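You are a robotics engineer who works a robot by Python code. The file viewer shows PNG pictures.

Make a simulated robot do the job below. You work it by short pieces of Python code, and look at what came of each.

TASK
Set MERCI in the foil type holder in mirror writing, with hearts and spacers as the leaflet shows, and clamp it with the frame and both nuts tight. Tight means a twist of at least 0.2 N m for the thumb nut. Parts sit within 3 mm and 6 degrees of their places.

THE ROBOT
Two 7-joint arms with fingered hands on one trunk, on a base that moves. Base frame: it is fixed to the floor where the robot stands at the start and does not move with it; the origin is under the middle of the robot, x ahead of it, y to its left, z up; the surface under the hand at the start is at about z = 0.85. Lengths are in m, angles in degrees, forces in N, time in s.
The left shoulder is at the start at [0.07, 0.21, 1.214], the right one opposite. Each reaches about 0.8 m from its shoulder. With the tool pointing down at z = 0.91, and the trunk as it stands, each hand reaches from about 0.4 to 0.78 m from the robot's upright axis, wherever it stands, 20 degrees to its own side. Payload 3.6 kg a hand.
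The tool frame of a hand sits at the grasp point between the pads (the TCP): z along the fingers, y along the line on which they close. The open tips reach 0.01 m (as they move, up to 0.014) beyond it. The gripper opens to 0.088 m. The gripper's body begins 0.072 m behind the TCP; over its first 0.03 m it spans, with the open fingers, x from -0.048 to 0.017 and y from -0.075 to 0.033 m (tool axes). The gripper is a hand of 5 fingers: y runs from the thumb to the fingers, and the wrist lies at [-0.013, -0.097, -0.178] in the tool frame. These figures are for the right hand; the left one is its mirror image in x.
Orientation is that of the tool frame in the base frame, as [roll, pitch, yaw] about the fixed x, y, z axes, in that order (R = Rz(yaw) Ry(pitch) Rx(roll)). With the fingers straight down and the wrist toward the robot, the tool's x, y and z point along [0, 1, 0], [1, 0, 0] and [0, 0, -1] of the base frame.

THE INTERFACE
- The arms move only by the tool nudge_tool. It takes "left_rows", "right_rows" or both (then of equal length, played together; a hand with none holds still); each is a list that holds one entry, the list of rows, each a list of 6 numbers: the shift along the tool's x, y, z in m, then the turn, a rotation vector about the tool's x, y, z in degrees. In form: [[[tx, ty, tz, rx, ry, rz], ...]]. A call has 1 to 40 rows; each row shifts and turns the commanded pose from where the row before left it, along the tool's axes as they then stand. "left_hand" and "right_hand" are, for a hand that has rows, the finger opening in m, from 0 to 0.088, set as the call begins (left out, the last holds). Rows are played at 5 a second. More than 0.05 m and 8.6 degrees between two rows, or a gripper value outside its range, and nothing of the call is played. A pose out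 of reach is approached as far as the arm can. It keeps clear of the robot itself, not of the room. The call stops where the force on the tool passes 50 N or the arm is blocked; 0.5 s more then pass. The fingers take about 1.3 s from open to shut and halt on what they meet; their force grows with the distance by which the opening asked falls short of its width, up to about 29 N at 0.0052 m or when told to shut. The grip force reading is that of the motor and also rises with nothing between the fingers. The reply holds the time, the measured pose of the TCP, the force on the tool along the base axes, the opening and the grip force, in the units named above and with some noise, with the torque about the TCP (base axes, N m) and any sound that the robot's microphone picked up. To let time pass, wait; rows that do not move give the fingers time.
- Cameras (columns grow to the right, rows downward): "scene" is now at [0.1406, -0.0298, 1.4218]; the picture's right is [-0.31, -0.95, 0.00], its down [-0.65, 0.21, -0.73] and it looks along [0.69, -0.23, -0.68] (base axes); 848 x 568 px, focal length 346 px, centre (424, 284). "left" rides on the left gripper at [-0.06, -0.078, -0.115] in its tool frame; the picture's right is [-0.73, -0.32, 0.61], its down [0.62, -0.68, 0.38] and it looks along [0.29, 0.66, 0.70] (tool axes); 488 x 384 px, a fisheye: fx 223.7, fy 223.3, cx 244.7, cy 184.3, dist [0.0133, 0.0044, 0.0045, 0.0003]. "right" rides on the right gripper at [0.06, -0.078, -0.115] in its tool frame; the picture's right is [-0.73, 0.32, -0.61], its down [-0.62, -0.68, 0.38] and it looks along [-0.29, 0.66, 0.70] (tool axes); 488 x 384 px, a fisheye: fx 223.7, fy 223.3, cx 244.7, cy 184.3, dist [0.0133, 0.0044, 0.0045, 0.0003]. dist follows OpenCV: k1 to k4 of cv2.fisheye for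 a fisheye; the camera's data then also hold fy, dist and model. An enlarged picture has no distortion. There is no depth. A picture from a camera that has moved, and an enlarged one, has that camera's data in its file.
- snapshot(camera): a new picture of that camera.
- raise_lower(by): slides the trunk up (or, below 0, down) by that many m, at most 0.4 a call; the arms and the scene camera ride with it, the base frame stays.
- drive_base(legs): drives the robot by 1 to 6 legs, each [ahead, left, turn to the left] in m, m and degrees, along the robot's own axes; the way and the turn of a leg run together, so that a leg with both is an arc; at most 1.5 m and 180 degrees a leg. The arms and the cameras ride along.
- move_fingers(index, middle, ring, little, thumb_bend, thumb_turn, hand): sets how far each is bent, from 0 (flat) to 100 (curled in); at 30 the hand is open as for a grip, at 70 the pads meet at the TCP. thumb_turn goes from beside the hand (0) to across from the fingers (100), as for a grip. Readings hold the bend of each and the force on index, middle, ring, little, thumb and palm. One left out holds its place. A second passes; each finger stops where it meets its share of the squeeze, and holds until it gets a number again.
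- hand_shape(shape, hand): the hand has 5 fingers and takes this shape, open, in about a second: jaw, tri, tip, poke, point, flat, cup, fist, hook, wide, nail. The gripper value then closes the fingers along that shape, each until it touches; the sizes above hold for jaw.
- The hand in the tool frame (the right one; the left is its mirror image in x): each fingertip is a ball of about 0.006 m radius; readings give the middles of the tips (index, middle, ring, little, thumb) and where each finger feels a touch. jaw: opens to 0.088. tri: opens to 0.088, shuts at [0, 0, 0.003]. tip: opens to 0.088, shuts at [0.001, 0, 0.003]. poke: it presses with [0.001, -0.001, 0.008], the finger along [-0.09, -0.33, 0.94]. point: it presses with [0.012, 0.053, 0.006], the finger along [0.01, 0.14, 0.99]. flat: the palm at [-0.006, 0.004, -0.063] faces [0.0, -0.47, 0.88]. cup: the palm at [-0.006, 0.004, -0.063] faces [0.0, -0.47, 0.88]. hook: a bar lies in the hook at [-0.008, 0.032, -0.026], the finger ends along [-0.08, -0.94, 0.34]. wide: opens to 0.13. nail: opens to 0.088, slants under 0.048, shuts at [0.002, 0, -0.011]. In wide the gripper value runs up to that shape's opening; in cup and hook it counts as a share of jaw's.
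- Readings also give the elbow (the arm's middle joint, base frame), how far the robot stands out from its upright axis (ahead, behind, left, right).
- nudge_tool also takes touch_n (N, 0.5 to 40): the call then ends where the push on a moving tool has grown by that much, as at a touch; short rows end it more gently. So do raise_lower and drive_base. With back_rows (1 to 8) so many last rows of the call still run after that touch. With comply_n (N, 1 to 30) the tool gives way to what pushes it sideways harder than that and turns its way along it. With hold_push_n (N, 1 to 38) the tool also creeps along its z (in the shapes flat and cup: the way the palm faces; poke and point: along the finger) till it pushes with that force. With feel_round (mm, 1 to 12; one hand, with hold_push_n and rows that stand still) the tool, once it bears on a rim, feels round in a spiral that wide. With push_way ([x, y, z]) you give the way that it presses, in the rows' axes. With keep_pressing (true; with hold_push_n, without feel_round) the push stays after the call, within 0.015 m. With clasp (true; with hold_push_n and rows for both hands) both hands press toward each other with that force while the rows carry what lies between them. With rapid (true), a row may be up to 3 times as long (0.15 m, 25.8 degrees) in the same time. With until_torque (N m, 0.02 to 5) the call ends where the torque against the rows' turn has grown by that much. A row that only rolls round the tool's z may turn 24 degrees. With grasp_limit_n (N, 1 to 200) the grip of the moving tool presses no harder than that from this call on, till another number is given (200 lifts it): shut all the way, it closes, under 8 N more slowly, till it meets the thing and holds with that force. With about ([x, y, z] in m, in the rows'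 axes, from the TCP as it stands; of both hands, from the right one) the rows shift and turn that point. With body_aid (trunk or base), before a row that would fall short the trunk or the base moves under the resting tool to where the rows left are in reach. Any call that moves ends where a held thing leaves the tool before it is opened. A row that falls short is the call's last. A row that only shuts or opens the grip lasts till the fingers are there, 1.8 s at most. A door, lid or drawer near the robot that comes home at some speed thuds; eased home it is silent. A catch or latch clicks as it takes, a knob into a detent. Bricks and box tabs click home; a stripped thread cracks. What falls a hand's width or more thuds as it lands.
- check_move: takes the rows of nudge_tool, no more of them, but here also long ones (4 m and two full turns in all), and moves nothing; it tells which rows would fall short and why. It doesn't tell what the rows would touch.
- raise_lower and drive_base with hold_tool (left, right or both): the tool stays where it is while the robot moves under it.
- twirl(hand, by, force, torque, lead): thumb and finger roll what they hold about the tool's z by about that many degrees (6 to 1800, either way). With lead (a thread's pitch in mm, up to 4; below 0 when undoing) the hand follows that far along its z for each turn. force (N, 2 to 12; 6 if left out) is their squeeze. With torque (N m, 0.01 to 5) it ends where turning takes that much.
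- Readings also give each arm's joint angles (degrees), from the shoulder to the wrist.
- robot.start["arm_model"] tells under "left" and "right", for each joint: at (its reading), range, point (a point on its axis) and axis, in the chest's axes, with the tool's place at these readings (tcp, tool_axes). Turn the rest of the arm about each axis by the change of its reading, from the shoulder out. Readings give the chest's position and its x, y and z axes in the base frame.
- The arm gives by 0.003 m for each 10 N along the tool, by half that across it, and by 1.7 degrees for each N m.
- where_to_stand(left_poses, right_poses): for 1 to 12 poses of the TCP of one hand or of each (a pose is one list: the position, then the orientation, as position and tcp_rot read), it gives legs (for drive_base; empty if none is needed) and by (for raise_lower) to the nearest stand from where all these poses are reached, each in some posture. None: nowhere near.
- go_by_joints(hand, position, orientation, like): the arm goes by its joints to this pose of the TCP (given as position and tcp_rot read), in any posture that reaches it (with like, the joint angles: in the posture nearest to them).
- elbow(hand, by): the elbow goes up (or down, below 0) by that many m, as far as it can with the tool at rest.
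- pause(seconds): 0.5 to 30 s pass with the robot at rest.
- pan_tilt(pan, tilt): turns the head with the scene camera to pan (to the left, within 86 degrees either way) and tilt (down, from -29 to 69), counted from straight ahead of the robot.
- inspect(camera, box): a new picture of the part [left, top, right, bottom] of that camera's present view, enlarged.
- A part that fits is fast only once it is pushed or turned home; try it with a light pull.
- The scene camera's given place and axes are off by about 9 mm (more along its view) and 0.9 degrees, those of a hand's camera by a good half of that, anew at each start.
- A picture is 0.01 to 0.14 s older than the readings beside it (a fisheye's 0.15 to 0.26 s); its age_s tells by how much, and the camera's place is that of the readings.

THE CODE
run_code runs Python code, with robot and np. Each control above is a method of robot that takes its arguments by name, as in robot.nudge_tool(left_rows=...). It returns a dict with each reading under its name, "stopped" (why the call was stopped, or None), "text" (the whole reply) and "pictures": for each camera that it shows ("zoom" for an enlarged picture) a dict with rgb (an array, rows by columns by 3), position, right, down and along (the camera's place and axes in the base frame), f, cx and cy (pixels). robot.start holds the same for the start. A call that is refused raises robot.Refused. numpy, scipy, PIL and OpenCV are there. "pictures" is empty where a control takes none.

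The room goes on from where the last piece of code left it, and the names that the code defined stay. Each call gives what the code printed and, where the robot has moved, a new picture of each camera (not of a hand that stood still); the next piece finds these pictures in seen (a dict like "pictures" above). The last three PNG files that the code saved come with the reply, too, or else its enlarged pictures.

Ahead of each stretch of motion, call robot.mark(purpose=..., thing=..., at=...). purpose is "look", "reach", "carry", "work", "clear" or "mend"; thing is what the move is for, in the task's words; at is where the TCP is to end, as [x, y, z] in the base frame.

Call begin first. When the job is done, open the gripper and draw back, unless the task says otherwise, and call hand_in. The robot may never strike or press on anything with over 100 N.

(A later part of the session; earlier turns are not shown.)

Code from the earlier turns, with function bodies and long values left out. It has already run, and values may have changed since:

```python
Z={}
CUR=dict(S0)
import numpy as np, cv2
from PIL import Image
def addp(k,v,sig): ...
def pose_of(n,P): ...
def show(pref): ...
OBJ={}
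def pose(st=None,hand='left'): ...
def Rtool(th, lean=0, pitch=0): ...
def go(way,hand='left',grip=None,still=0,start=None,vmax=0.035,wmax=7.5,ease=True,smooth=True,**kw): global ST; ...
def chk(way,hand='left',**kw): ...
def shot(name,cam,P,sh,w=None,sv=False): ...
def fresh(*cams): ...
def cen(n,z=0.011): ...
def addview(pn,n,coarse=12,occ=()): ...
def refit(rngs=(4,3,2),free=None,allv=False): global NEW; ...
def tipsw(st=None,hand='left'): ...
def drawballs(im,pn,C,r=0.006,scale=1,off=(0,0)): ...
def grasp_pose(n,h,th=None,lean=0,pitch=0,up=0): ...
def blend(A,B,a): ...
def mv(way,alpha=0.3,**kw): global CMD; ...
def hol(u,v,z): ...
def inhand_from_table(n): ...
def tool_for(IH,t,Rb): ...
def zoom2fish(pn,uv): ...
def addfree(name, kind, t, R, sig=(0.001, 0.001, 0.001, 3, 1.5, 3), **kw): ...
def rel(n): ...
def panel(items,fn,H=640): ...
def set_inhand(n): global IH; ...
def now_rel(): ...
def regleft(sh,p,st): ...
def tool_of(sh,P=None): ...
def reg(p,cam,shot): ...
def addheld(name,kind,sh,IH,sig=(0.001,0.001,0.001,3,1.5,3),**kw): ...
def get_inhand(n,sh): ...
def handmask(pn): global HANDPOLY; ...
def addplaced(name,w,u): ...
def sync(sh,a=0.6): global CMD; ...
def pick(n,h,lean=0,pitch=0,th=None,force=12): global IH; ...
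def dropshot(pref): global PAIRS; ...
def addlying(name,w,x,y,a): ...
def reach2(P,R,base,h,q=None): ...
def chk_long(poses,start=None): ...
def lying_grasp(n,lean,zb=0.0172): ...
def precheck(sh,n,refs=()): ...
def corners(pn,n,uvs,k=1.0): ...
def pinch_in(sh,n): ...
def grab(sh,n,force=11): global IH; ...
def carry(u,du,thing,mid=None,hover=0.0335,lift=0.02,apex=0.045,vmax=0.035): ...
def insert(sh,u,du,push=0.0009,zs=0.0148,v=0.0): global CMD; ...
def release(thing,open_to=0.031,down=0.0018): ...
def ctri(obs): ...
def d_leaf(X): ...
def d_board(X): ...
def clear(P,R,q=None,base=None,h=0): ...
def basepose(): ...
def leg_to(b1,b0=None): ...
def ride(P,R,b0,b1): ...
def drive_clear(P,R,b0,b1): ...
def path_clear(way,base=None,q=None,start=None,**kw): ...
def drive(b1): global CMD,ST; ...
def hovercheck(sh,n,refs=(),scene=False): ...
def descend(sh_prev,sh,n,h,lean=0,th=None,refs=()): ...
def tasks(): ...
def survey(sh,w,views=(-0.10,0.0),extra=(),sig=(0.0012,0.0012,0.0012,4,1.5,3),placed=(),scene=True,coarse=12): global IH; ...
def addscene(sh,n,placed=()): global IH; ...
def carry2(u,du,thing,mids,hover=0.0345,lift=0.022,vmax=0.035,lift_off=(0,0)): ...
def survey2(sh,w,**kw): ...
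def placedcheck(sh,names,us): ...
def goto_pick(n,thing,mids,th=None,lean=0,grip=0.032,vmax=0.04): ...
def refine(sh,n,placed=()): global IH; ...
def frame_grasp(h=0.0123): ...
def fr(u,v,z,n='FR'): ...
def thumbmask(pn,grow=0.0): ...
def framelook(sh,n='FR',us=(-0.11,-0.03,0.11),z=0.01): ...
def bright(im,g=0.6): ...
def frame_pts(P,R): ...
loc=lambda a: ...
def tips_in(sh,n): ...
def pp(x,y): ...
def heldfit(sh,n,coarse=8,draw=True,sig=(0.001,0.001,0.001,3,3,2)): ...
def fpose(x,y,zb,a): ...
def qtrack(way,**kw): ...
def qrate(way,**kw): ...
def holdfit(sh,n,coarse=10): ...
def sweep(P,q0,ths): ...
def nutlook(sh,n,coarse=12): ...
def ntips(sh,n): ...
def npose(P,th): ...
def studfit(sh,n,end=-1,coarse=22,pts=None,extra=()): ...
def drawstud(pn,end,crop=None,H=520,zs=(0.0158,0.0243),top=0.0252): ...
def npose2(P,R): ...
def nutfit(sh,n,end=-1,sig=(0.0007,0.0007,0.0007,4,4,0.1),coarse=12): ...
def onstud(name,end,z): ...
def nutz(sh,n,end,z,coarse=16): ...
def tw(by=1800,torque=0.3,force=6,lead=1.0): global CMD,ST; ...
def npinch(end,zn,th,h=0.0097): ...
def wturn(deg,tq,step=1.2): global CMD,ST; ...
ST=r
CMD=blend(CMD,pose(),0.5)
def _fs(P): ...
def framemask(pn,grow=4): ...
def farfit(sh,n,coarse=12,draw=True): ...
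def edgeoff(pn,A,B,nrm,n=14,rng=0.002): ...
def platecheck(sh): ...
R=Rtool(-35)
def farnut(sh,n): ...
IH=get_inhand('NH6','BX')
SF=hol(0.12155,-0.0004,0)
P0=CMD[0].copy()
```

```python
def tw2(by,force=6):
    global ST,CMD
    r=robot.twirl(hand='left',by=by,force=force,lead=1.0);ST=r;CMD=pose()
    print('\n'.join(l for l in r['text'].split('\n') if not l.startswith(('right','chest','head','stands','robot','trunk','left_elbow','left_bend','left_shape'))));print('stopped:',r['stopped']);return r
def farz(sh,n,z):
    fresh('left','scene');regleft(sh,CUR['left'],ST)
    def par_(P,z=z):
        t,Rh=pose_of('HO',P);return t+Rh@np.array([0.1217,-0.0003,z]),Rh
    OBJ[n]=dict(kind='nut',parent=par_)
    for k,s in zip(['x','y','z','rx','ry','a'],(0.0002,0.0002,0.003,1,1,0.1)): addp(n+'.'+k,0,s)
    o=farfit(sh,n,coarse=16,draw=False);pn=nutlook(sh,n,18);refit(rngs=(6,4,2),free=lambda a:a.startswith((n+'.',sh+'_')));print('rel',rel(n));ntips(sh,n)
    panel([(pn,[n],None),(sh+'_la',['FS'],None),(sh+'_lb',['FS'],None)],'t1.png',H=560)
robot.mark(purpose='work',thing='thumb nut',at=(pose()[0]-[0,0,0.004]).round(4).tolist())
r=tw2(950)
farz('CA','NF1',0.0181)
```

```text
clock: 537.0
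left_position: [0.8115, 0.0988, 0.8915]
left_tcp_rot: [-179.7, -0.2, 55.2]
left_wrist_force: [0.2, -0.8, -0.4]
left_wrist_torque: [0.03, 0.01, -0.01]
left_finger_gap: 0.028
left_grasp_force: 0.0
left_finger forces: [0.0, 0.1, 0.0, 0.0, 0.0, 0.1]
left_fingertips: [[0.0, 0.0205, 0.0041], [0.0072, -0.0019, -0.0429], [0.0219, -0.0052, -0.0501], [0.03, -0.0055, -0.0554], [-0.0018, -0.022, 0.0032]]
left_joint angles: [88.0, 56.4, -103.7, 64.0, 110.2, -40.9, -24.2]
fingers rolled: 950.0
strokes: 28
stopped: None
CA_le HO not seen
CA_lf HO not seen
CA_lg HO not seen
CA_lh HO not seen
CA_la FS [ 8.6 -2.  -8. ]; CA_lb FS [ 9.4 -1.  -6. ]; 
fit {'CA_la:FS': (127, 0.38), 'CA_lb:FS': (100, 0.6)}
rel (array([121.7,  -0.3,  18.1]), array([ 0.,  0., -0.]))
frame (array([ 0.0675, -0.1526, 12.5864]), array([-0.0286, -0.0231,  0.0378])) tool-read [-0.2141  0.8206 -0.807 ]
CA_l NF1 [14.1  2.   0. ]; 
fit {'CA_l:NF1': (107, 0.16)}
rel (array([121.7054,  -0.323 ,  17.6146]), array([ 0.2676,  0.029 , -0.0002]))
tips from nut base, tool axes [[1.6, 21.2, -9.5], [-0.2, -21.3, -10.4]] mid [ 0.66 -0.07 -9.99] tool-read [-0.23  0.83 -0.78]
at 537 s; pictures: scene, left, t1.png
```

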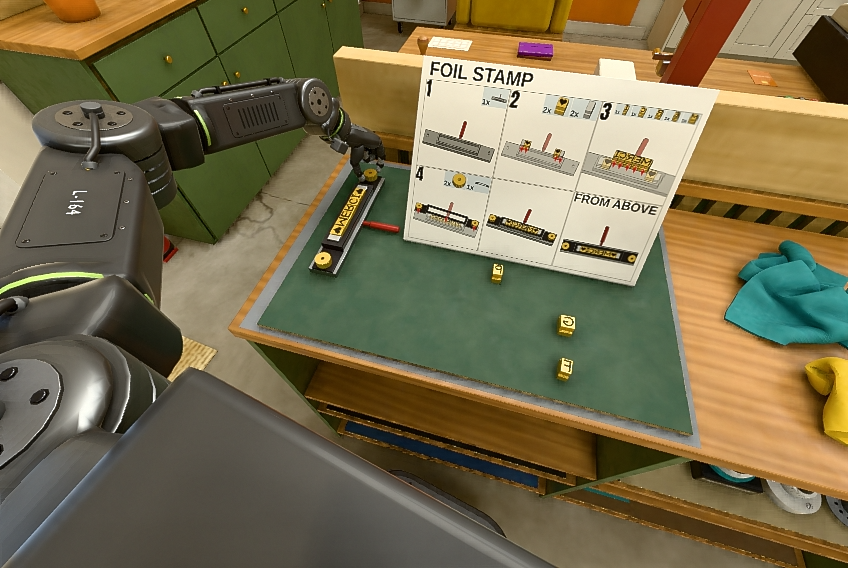

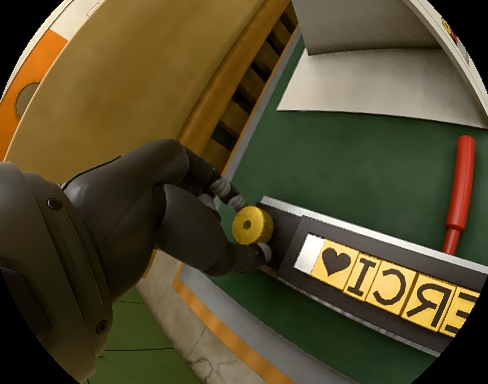

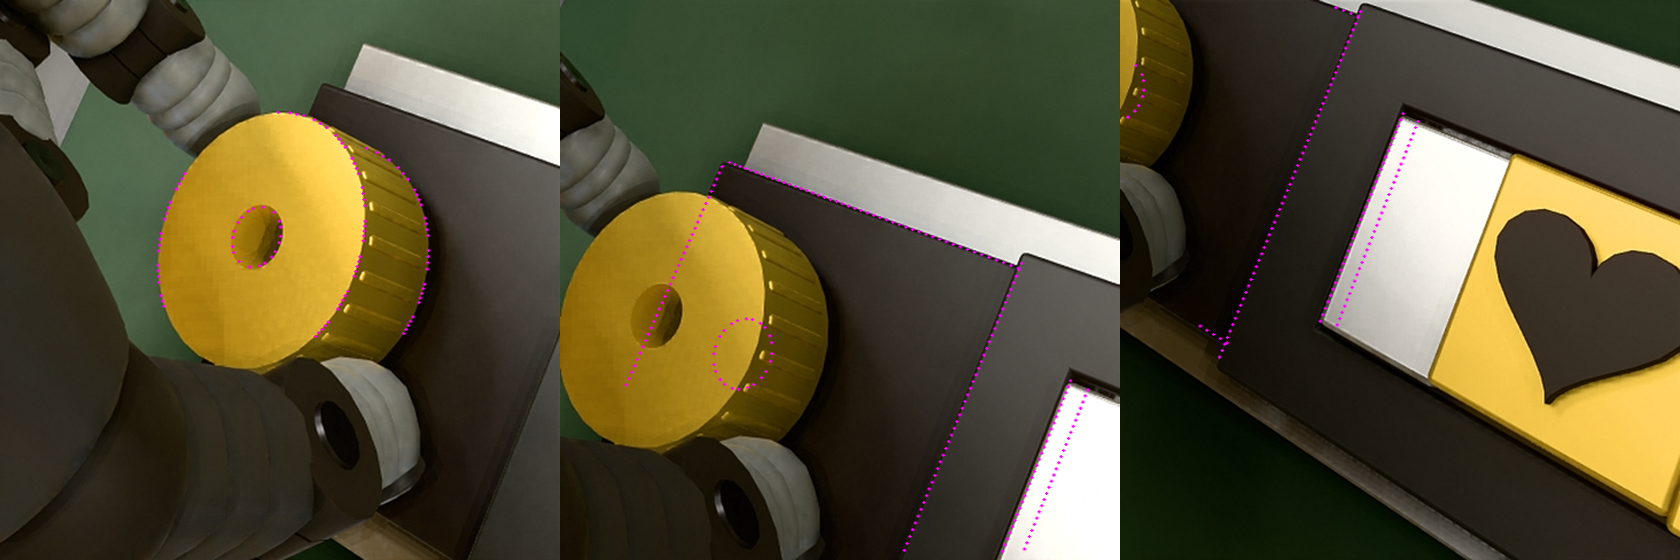

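```python
robot.mark(purpose='work',thing='thumb nut',at=(pose()[0]-[0,0,0.0012]).round(4).tolist())
r=tw2(480,force=8)
farz('CB','NF2',0.0165)
```

```text
clock: 567.4
left_position: [0.8126, 0.1001, 0.8923]
left_tcp_rot: [-179.7, -0.2, 55.2]
left_wrist_force: [0.3, -1.2, -0.4]
left_mean force: [0.63, -0.53, 0.07]
left_wrist_torque: [-0.01, 0.01, 0.01]
left_finger_gap: 0.0298
left_grasp_force: 0.0
left_finger forces: [0.0, 0.0, 0.1, 0.0, 0.0, 0.1]
left_fingertips: [[-0.0052, 0.0197, 0.0033], [0.0065, -0.0033, -0.0428], [0.021, -0.0053, -0.0479], [0.0307, -0.0067, -0.0536], [0.0055, -0.0225, 0.003]]
left_joint angles: [88.1, 56.5, -103.6, 64.1, 110.1, -41.1, -24.1]
fingers rolled: 459.0
strokes: 14
stopped: it turns too hard, or the strokes slip, at about 0.19 N m
stopped: it turns too hard, or the strokes slip, at about 0.19 N m
CB_le HO not seen
CB_lf HO not seen
CB_lg HO not seen
CB_lh HO not seen
CB_la FS [ 8.5 -2.  -2. ]; CB_lb FS [ 9.3 -2.   0. ]; 
fit {'CB_la:FS': (126, 0.32), 'CB_lb:FS': (108, 0.57)}
rel (array([121.7,  -0.3,  16.5]), array([ 0.,  0., -0.]))
frame (array([ 0.0505, -0.2022, 12.6163]), array([-0.0314, -0.0219,  0.0653])) tool-read [-1.1623 -0.4125 -0.4163]
CB_l NF2 [14.3 -1.   0. ]; 
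fit {'CB_l:NF2': (123, 0.27)}
rel (array([121.7467,  -0.3081,  16.4794]), array([ 0.4355,  0.1463, -0.0006]))
tips from nut base, tool axes [[-3.6, 20.4, -12.7], [7.1, -21.8, -13.0]] mid [  1.79  -0.68 -12.86] tool-read [-1.2  -0.4  -0.34]
at 567 s; pictures: scene, t1.png
```

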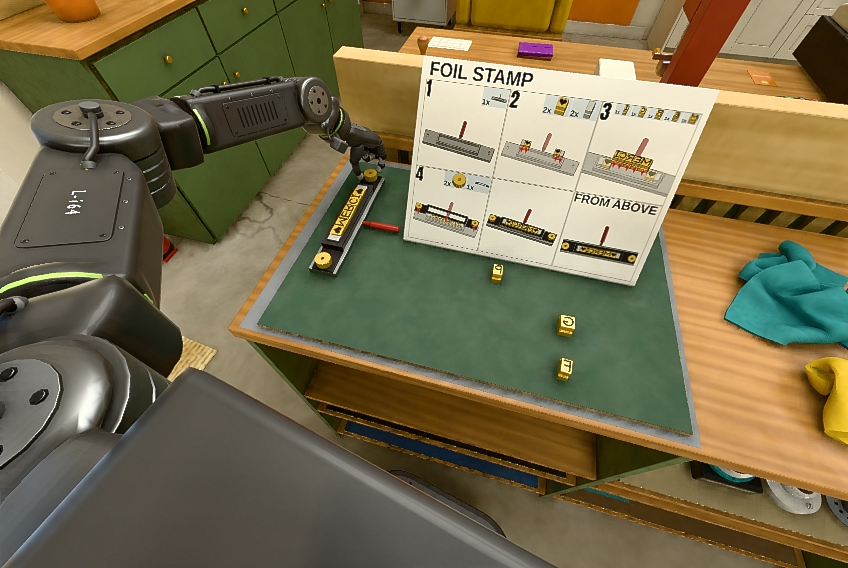

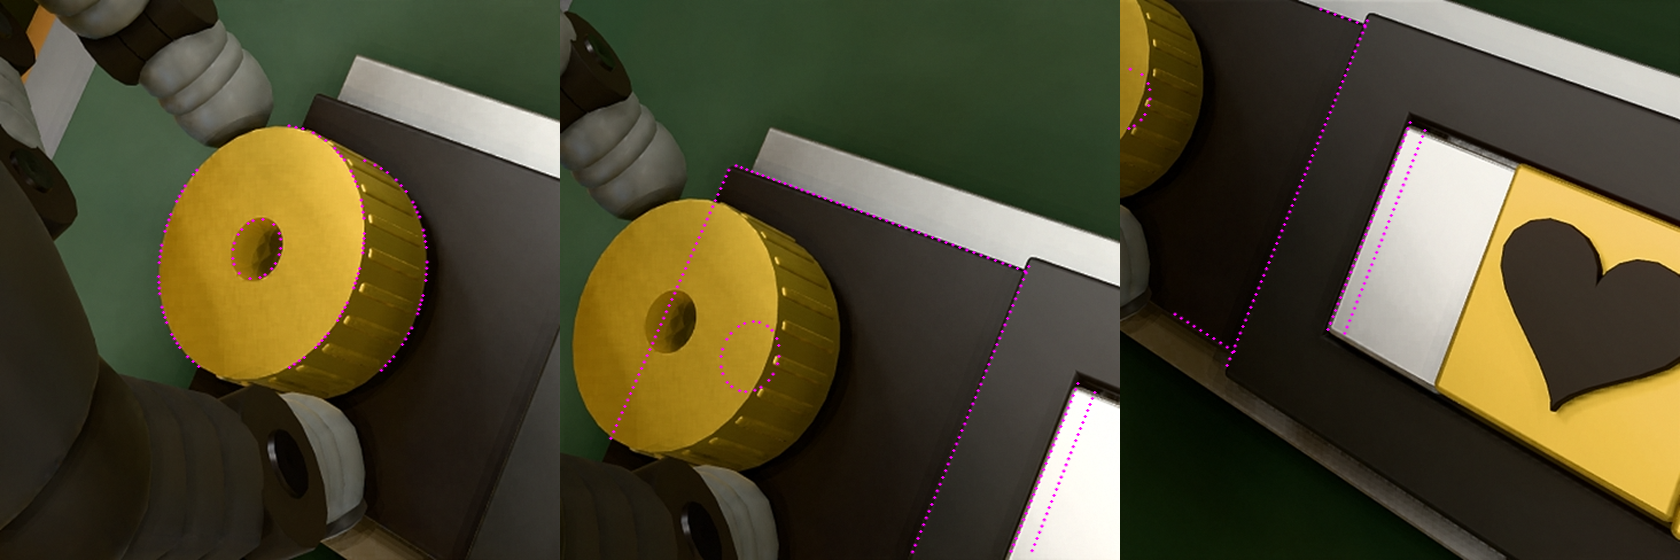

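```python
sync('CB',0.9)
R=Rtool(-32);Pn=cen('NF2',0.0096)-R@np.array([-0.0002,-0.0006,0.003])
robot.mark(purpose='reach',thing='thumb nut',at=Pn.round(4).tolist())
r=mv([(Pn,R,0.002)],grip=0.034,still=3,grasp_limit_n=20)
farz('CC','NF3',0.0165)
```

```text
t 568.5 pos [0.8113 0.0977 0.8892] rot [179.8, -0.1, 58.2] F [-0.2, -0.4, -0.2] T [0.01, 0.02, -0.04] gap 0.0327 grip 0.1 ff [0.0, 0.1, 0.0, 0.1, 0.0, 0.0] stopped None
   tips [-0.0002, 0.0228, 0.0026] [-0.0003, -0.0237, 0.0036] q [88.8, 57.2, -105.2, 66.5, 106.9, -38.6, -17.8] chest [0.1149, -0.16, 1.1523]
   | left_mean force: [-0.33, 0.26, -0.25]
   | right_mean force: [0.19, 0.02, -0.61]
   | left joints allow a turn about the tool's z of: [40.0, -120.0]
   err mm [ 0.7975 -1.0183  0.653 ] deg [-0.0208 -0.2226  0.1998]
CC_le HO not seen
CC_lf HO not seen
CC_lg HO not seen
CC_lh HO [ 15. -16. -12.]; CC_la FS [ 8.4 -7.   2. ]; CC_lb FS [ 8.8 -5.   0. ]; 
fit {'CC_lh:HO': (15, 0.78), 'CC_la:FS': (117, 0.33), 'CC_lb:FS': (95, 0.41)}
rel (array([121.7,  -0.3,  16.5]), array([ 0.,  0., -0.]))
frame (array([ 0.0457, -0.2328, 12.6222]), array([-0.0358, -0.022 ,  0.0869])) tool-read [-0.8752  0.1404  0.2206]
CC_l NF3 [14.3 -3.   1. ]; 
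fit {'CC_l:NF3': (118, 0.24)}
rel (array([121.7309,  -0.2295,  16.7414]), array([ 0.3435,  0.3847, -0.0012]))
tips from nut base, tool axes [[-0.8, 23.9, -10.7], [-0.9, -22.6, -9.7]] mid [ -0.85   0.67 -10.15] tool-read [-0.9   0.12  0.26]
at 569 s; pictures: scene, left, t1.png
```

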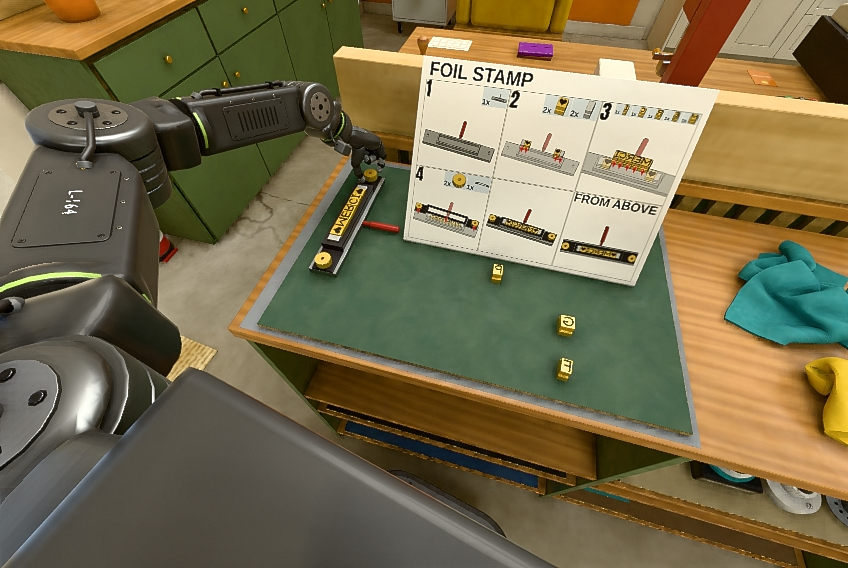

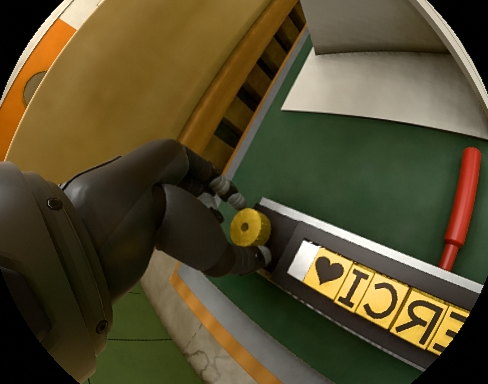

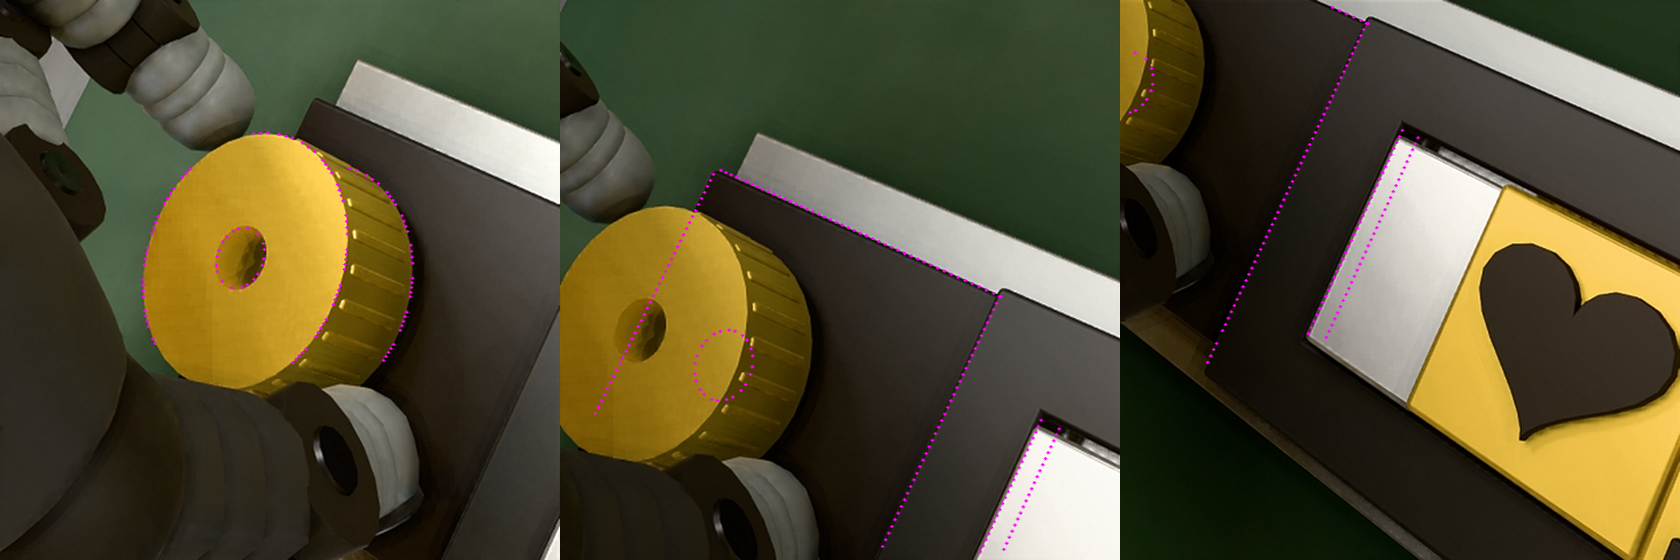

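```python
robot.mark(purpose='work',thing='thumb nut',at=pose()[0].round(4).tolist())
r=mv([(CMD[0]+CMD[1]@np.array([0.0005,-0.0003,0.0003]),None)],grip=0.0,still=5,grasp_limit_n=20)
print(ST['left_finger forces'],ST['left_touch'],ST['left_fingertips'])
fresh('left','scene');shot('CD_l','left',cen('NF3',0.01),'CD')
r=wturn(38.4,0.33)
fresh('left','scene');shot('CE_l','left',cen('NF3',0.01),'CE')
Image.fromarray(np.hstack([cv2.resize(Z[k]['rgb'],(700,700),interpolation=cv2.INTER_CUBIC) for k in ('CD_l','CE_l')])).save('t1.png')
```

```text
t 570.8 pos [0.8102 0.0996 0.8884] rot [179.8, -0.1, 58.1] F [-2.3, 0.5, -0.5] T [-0.03, -0.01, -0.05] gap 0.0189 grip 19.4 ff [19.0, 0.0, 0.0, 0.0, 19.6, 0.0] stopped None
   tips [-0.001, 0.016, 0.0025] [0.0, -0.0162, 0.0024] q [88.5, 57.3, -105.0, 66.4, 107.1, -38.6, -18.2] chest [0.1147, -0.16, 1.1523]
   | left_mean force: [-0.99, -0.89, 0.04]
   | left_touch: [[-0.0003, 0.0133, 0.0031], -, -, -, [-0.001, -0.0123, 0.0015]]
   | right_mean force: [0.19, 0.06, -0.15]
   | left joints allow a turn about the tool's z of: [40.0, -120.0]
   err mm [-0.552   0.6042 -0.0428] deg [-0.0147 -0.1558  0.0399]
[19.0, 0.0, 0.0, 0.0, 19.6, 0.0] [[-0.0003, 0.0133, 0.0031], None, None, None, [-0.001, -0.0123, 0.0015]] [[-0.001, 0.016, 0.0025], [0.0075, -0.0022, -0.0494], [0.02, -0.0052, -0.0536], [0.0308, -0.0051, -0.0592], [0.0, -0.0162, 0.0024]]
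clock: 578.8
left_position: [0.8106, 0.0999, 0.8889]
left_tcp_rot: [179.7, -0.3, 20.1]
left_wrist_force: [-2.0, 2.0, 0.5]
left_wrist_torque: [-0.03, -0.02, 0.3]
left_finger_gap: 0.0187
left_grasp_force: 19.7
left_finger forces: [19.3, 0.0, 0.1, 0.1, 21.5, 0.0]
left_fingertips: [[0.0005, 0.015, 0.0027], [0.0081, -0.0021, -0.0501], [0.0215, -0.0043, -0.0548], [0.0308, -0.0051, -0.0592], [0.0, -0.0162, 0.0024]]
left_touch: [[-0.0011, 0.0128, 0.0028], -, -, -, [-0.0004, -0.0133, 0.002]]
left_joint angles: [79.7, 42.1, -86.8, 30.0, 126.5, -71.0, -79.6]
left joints allow a turn about the tool's z of: [0.0, -160.0]
at 579 s; pictures: scene, left, t1.png
```

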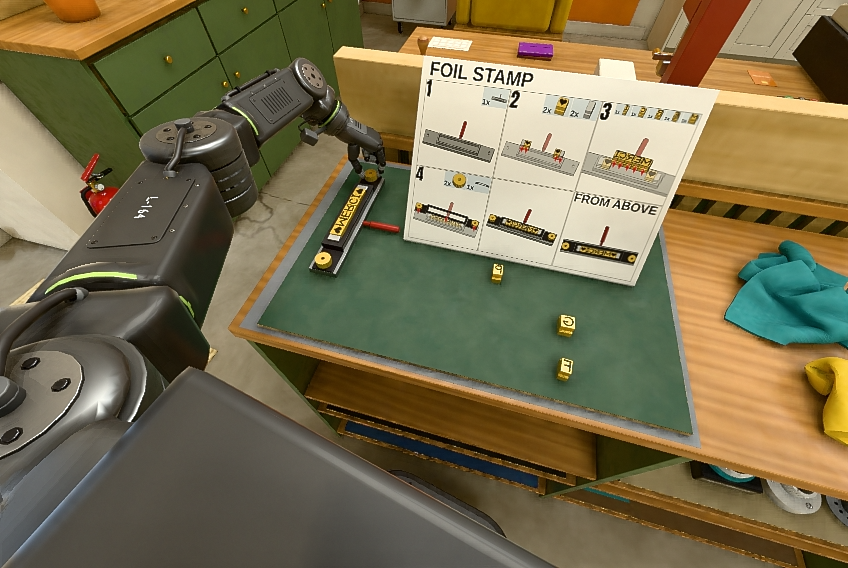

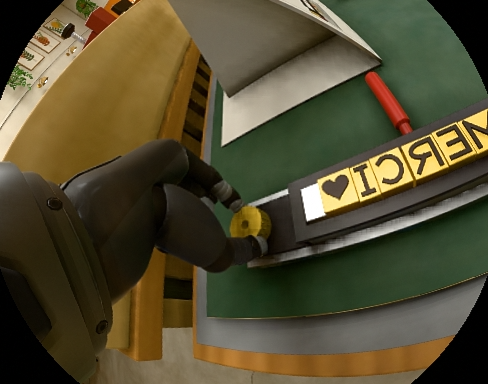

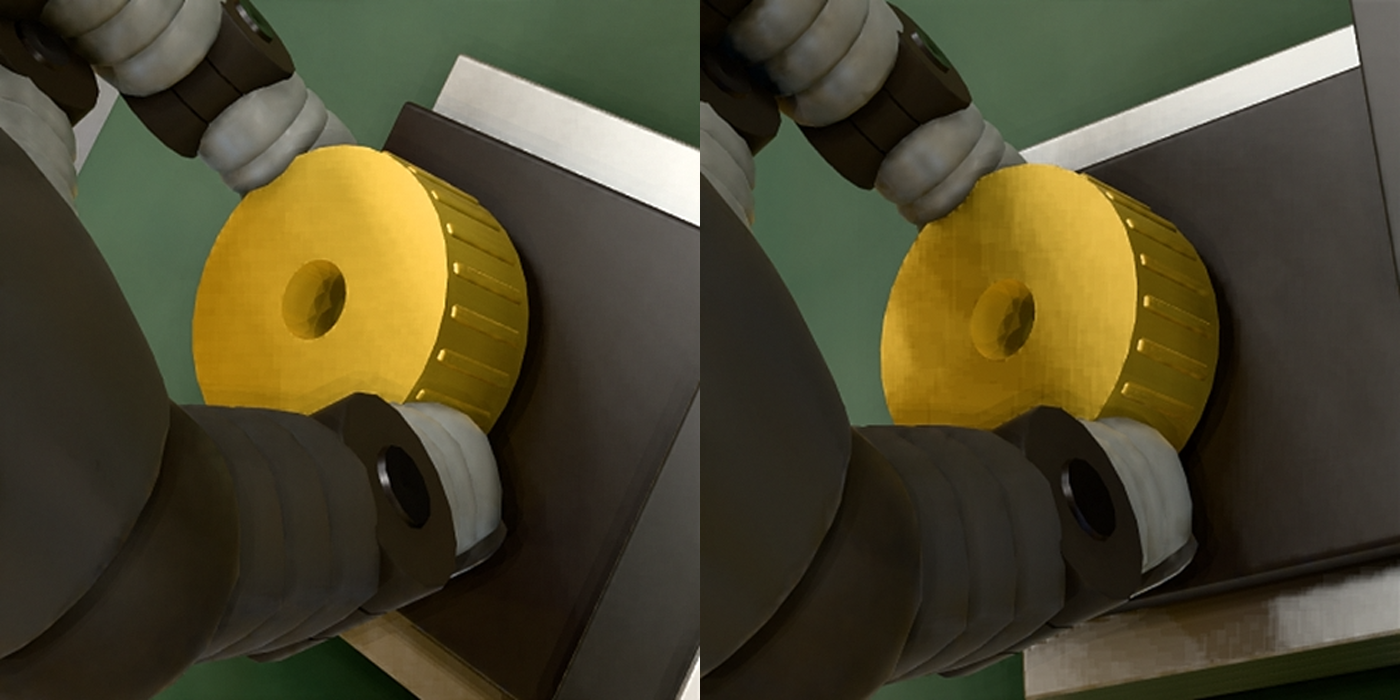

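```python
for i in range(3):
    r=robot.pause(seconds=0.5);ST=r;print(r['left_wrist_torque'],r['left_mean force'],r['left_tcp_rot'],r['left_finger forces'])
```

```text
[-0.02, 0.0, 0.29] [-2.6, 0.87, -0.07] [179.7, -0.3, 20.1] [19.3, 0.1, 0.0, 0.1, 21.5, 0.0]
[0.01, 0.03, 0.31] [-2.68, 0.62, -0.12] [179.7, -0.3, 20.1] [19.3, 0.0, 0.0, 0.1, 21.5, 0.0]
[0.0, -0.05, 0.32] [-2.39, 1.1, -0.38] [179.7, -0.3, 20.1] [19.3, 0.0, 0.1, 0.0, 21.4, 0.0]
at 580 s; pictures: scene
```

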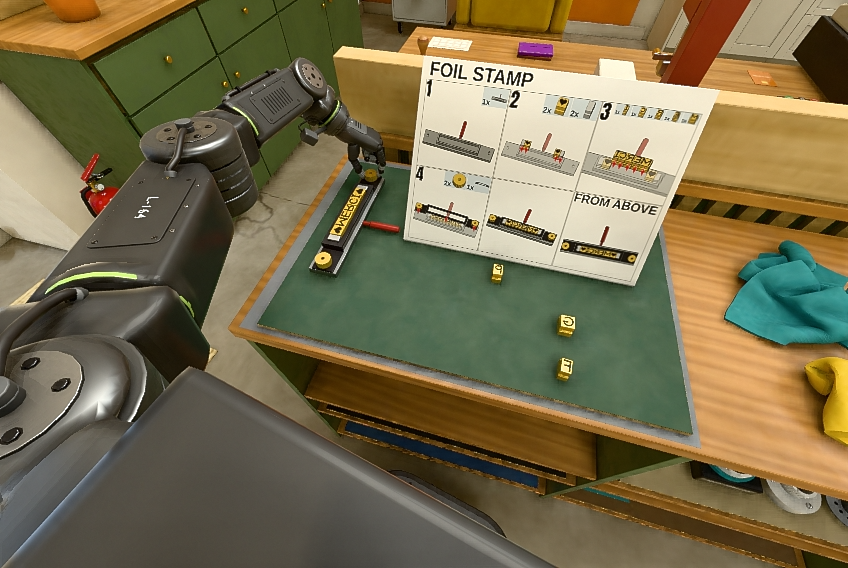

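```python
CMD=pose()
way=[(CMD[0]+[-0.001,0,0.025],Rtool(-66),0.012),(np.array([0.77,0.115,0.965]),Rtool(-62)),(np.array([0.64,0.175,1.02]),Rtool(-66))]
rows=path_clear(way);ck=robot.check_move(left_rows=[np.array(rows).tolist()])['text'];print(ck)
assert ck.startswith('every row')
robot.mark(purpose='clear',thing='thumb nut',at=way[-1][0].round(4).tolist())
r=mv([],grip=0.046,still=3,grasp_limit_n=200)
r=mv(way,grip=0.07,still=3)
fresh('left','scene')
shot('CF_l','left',hol(0,0,0.03),'CF',w=230)
zs=robot.inspect(camera='scene',box=[270,150,450,290]);Image.fromarray(zs['pictures']['zoom']['rgb']).save('t2.png')
Image.fromarray(cv2.resize(Z['CF_l']['rgb'],None,fx=2,fy=2,interpolation=cv2.INTER_CUBIC)).save('t1.png')
zs=robot.inspect(camera='scene',box=[540,185,670,285]);Image.fromarray(zs['pictures']['zoom']['rgb']).save('t3.png')
```

```text
rows 10 min leaflet/board/mat [91 62 47] ik err 0 q end [ 96.  88. -88.  92. 119. -74. -52.]
every row is in reach
left fingertips at the last pose, as now bent (base frame): [[0.647, 0.161, 1.017], [0.648, 0.18, 1.07], [0.659, 0.187, 1.075], [0.668, 0.192, 1.079], [0.635, 0.189, 1.018]]
t 582.1 pos [0.8104 0.0995 0.889 ] rot [179.7, -0.3, 19.7] F [0.3, 0.3, -0.8] T [0.0, -0.01, 0.01] gap 0.0468 grip 0.1 ff [0.0, 0.1, 0.0, 0.0, 0.0, 0.1] stopped None
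   tips [0.0004, 0.0287, 0.0031] [0.0005, -0.0303, 0.0028] q [79.7, 41.9, -86.8, 29.6, 126.5, -71.5, -80.1] chest [0.1151, -0.1602, 1.1523]
   | left_mean force: [-0.12, 0.33, -0.08]
   | right_mean force: [-0.06, 0.0, -0.08]
   | left joints allow a turn about the tool's z of: [0.0, -160.0]
   err mm [-0.2 -0.4  0.1] deg [ 0.  -0.  -0.4]
t 584.8 pos [0.6396 0.175  1.0193] rot [-179.8, 0.3, 23.7] F [0.3, -0.7, -1.3] T [-0.02, 0.05, 0.01] gap 0.0714 grip 0.1 ff [0.0, 0.1, 0.1, 0.0, 0.1, 0.0] stopped None
   tips [-0.0003, 0.0405, 0.003] [0.0002, -0.0424, 0.0024] q [94.3, 87.2, -86.5, 91.9, 119.0, -74.2, -52.0] chest [0.1134, -0.1596, 1.154]
   | left_mean force: [-0.64, 0.36, 0.22]
   | right_mean force: [-0.32, -0.11, 0.03]
   | left joints allow a turn about the tool's z of: [10.0, -80.0]
   err mm [-0.4  0.  -0.7] deg [ 0.0616  0.3553 -0.3005]
at 585 s; pictures: scene, left, t2.png, t1.png, t3.png
```

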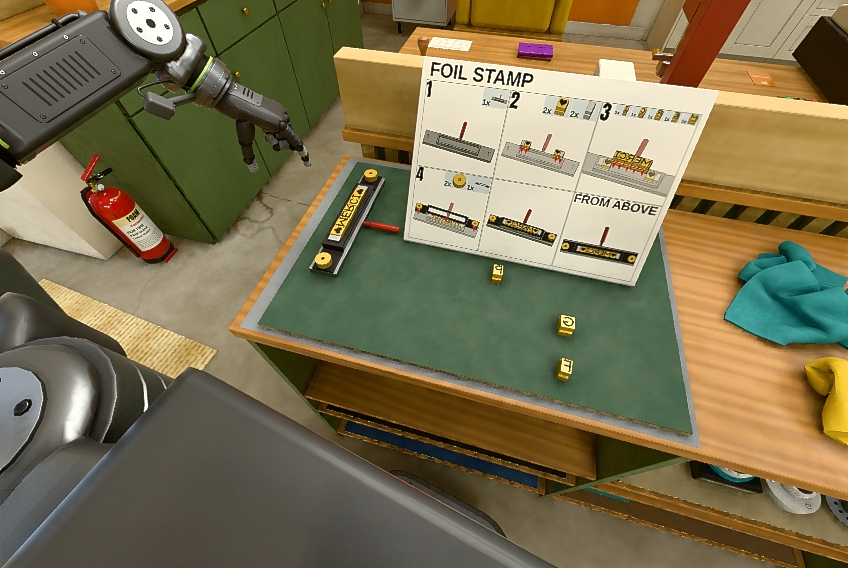

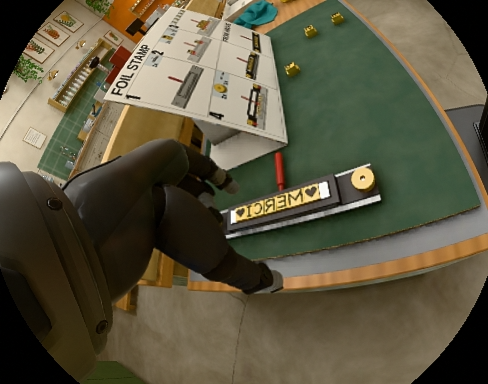

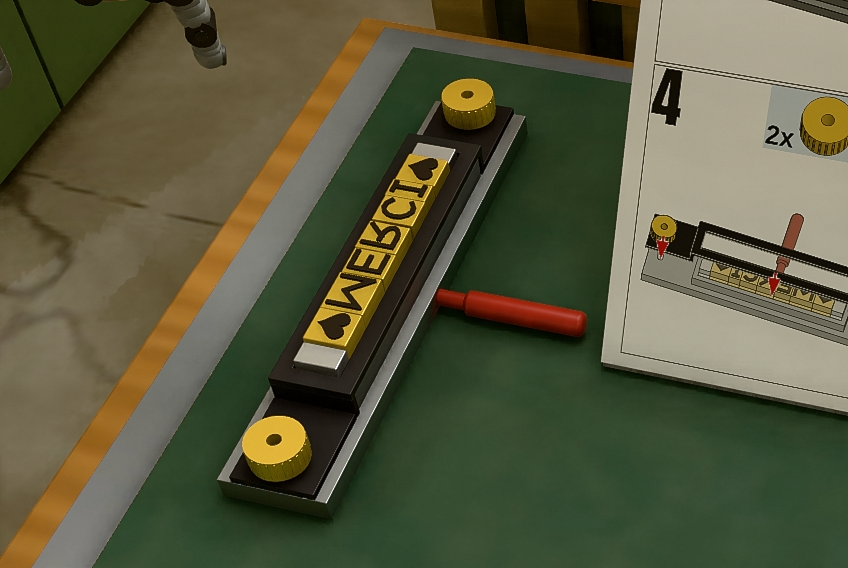

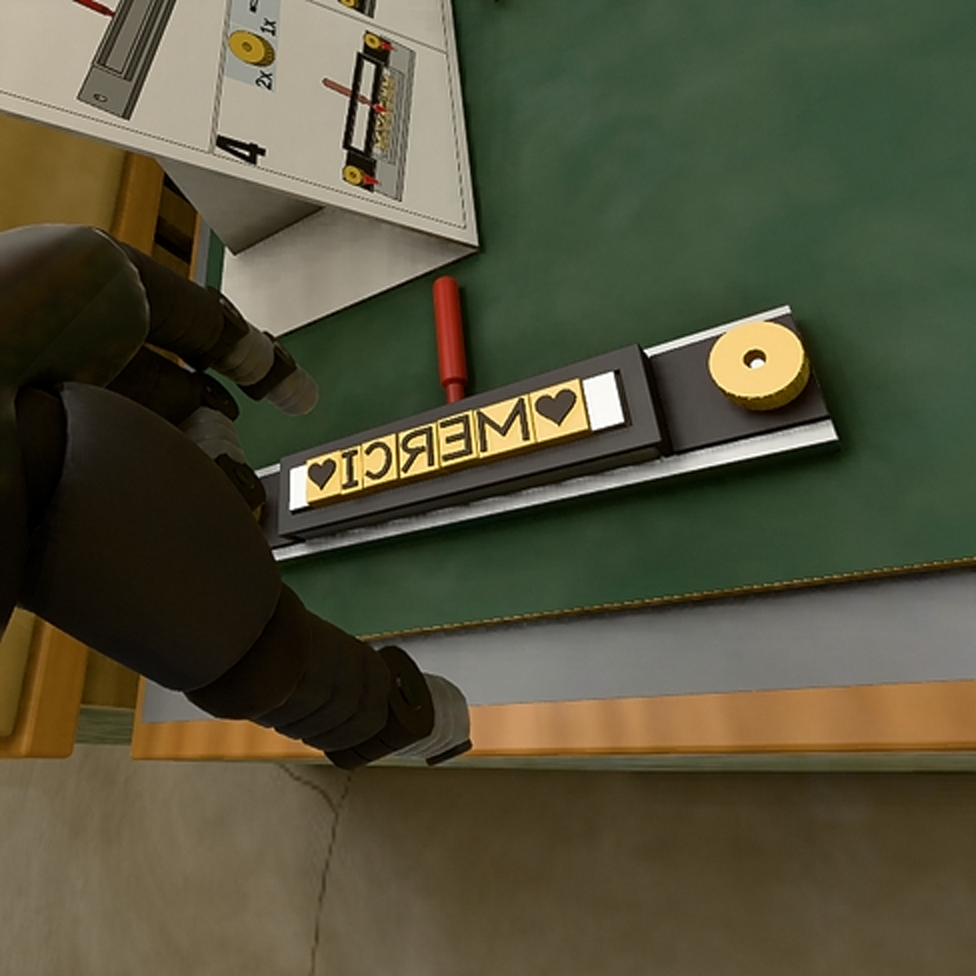

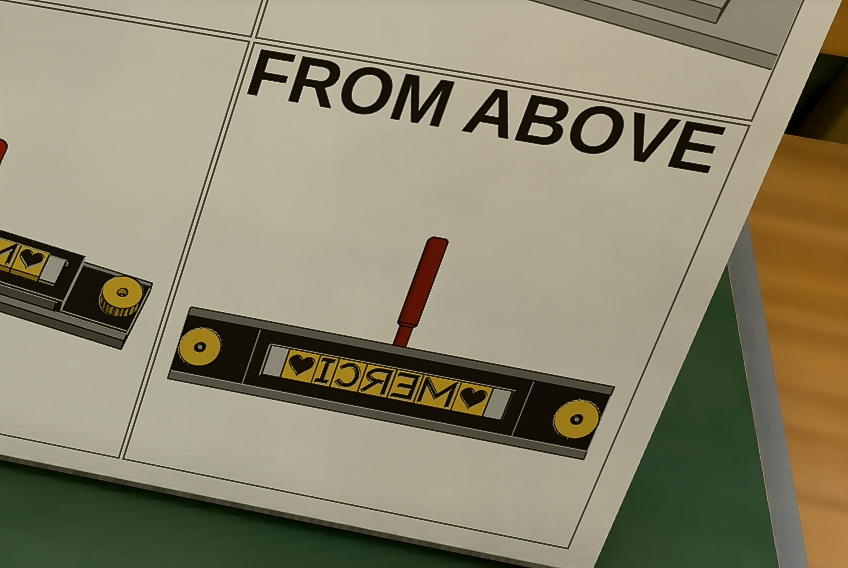

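Request:
hand_in()

```text
Handed in.
```

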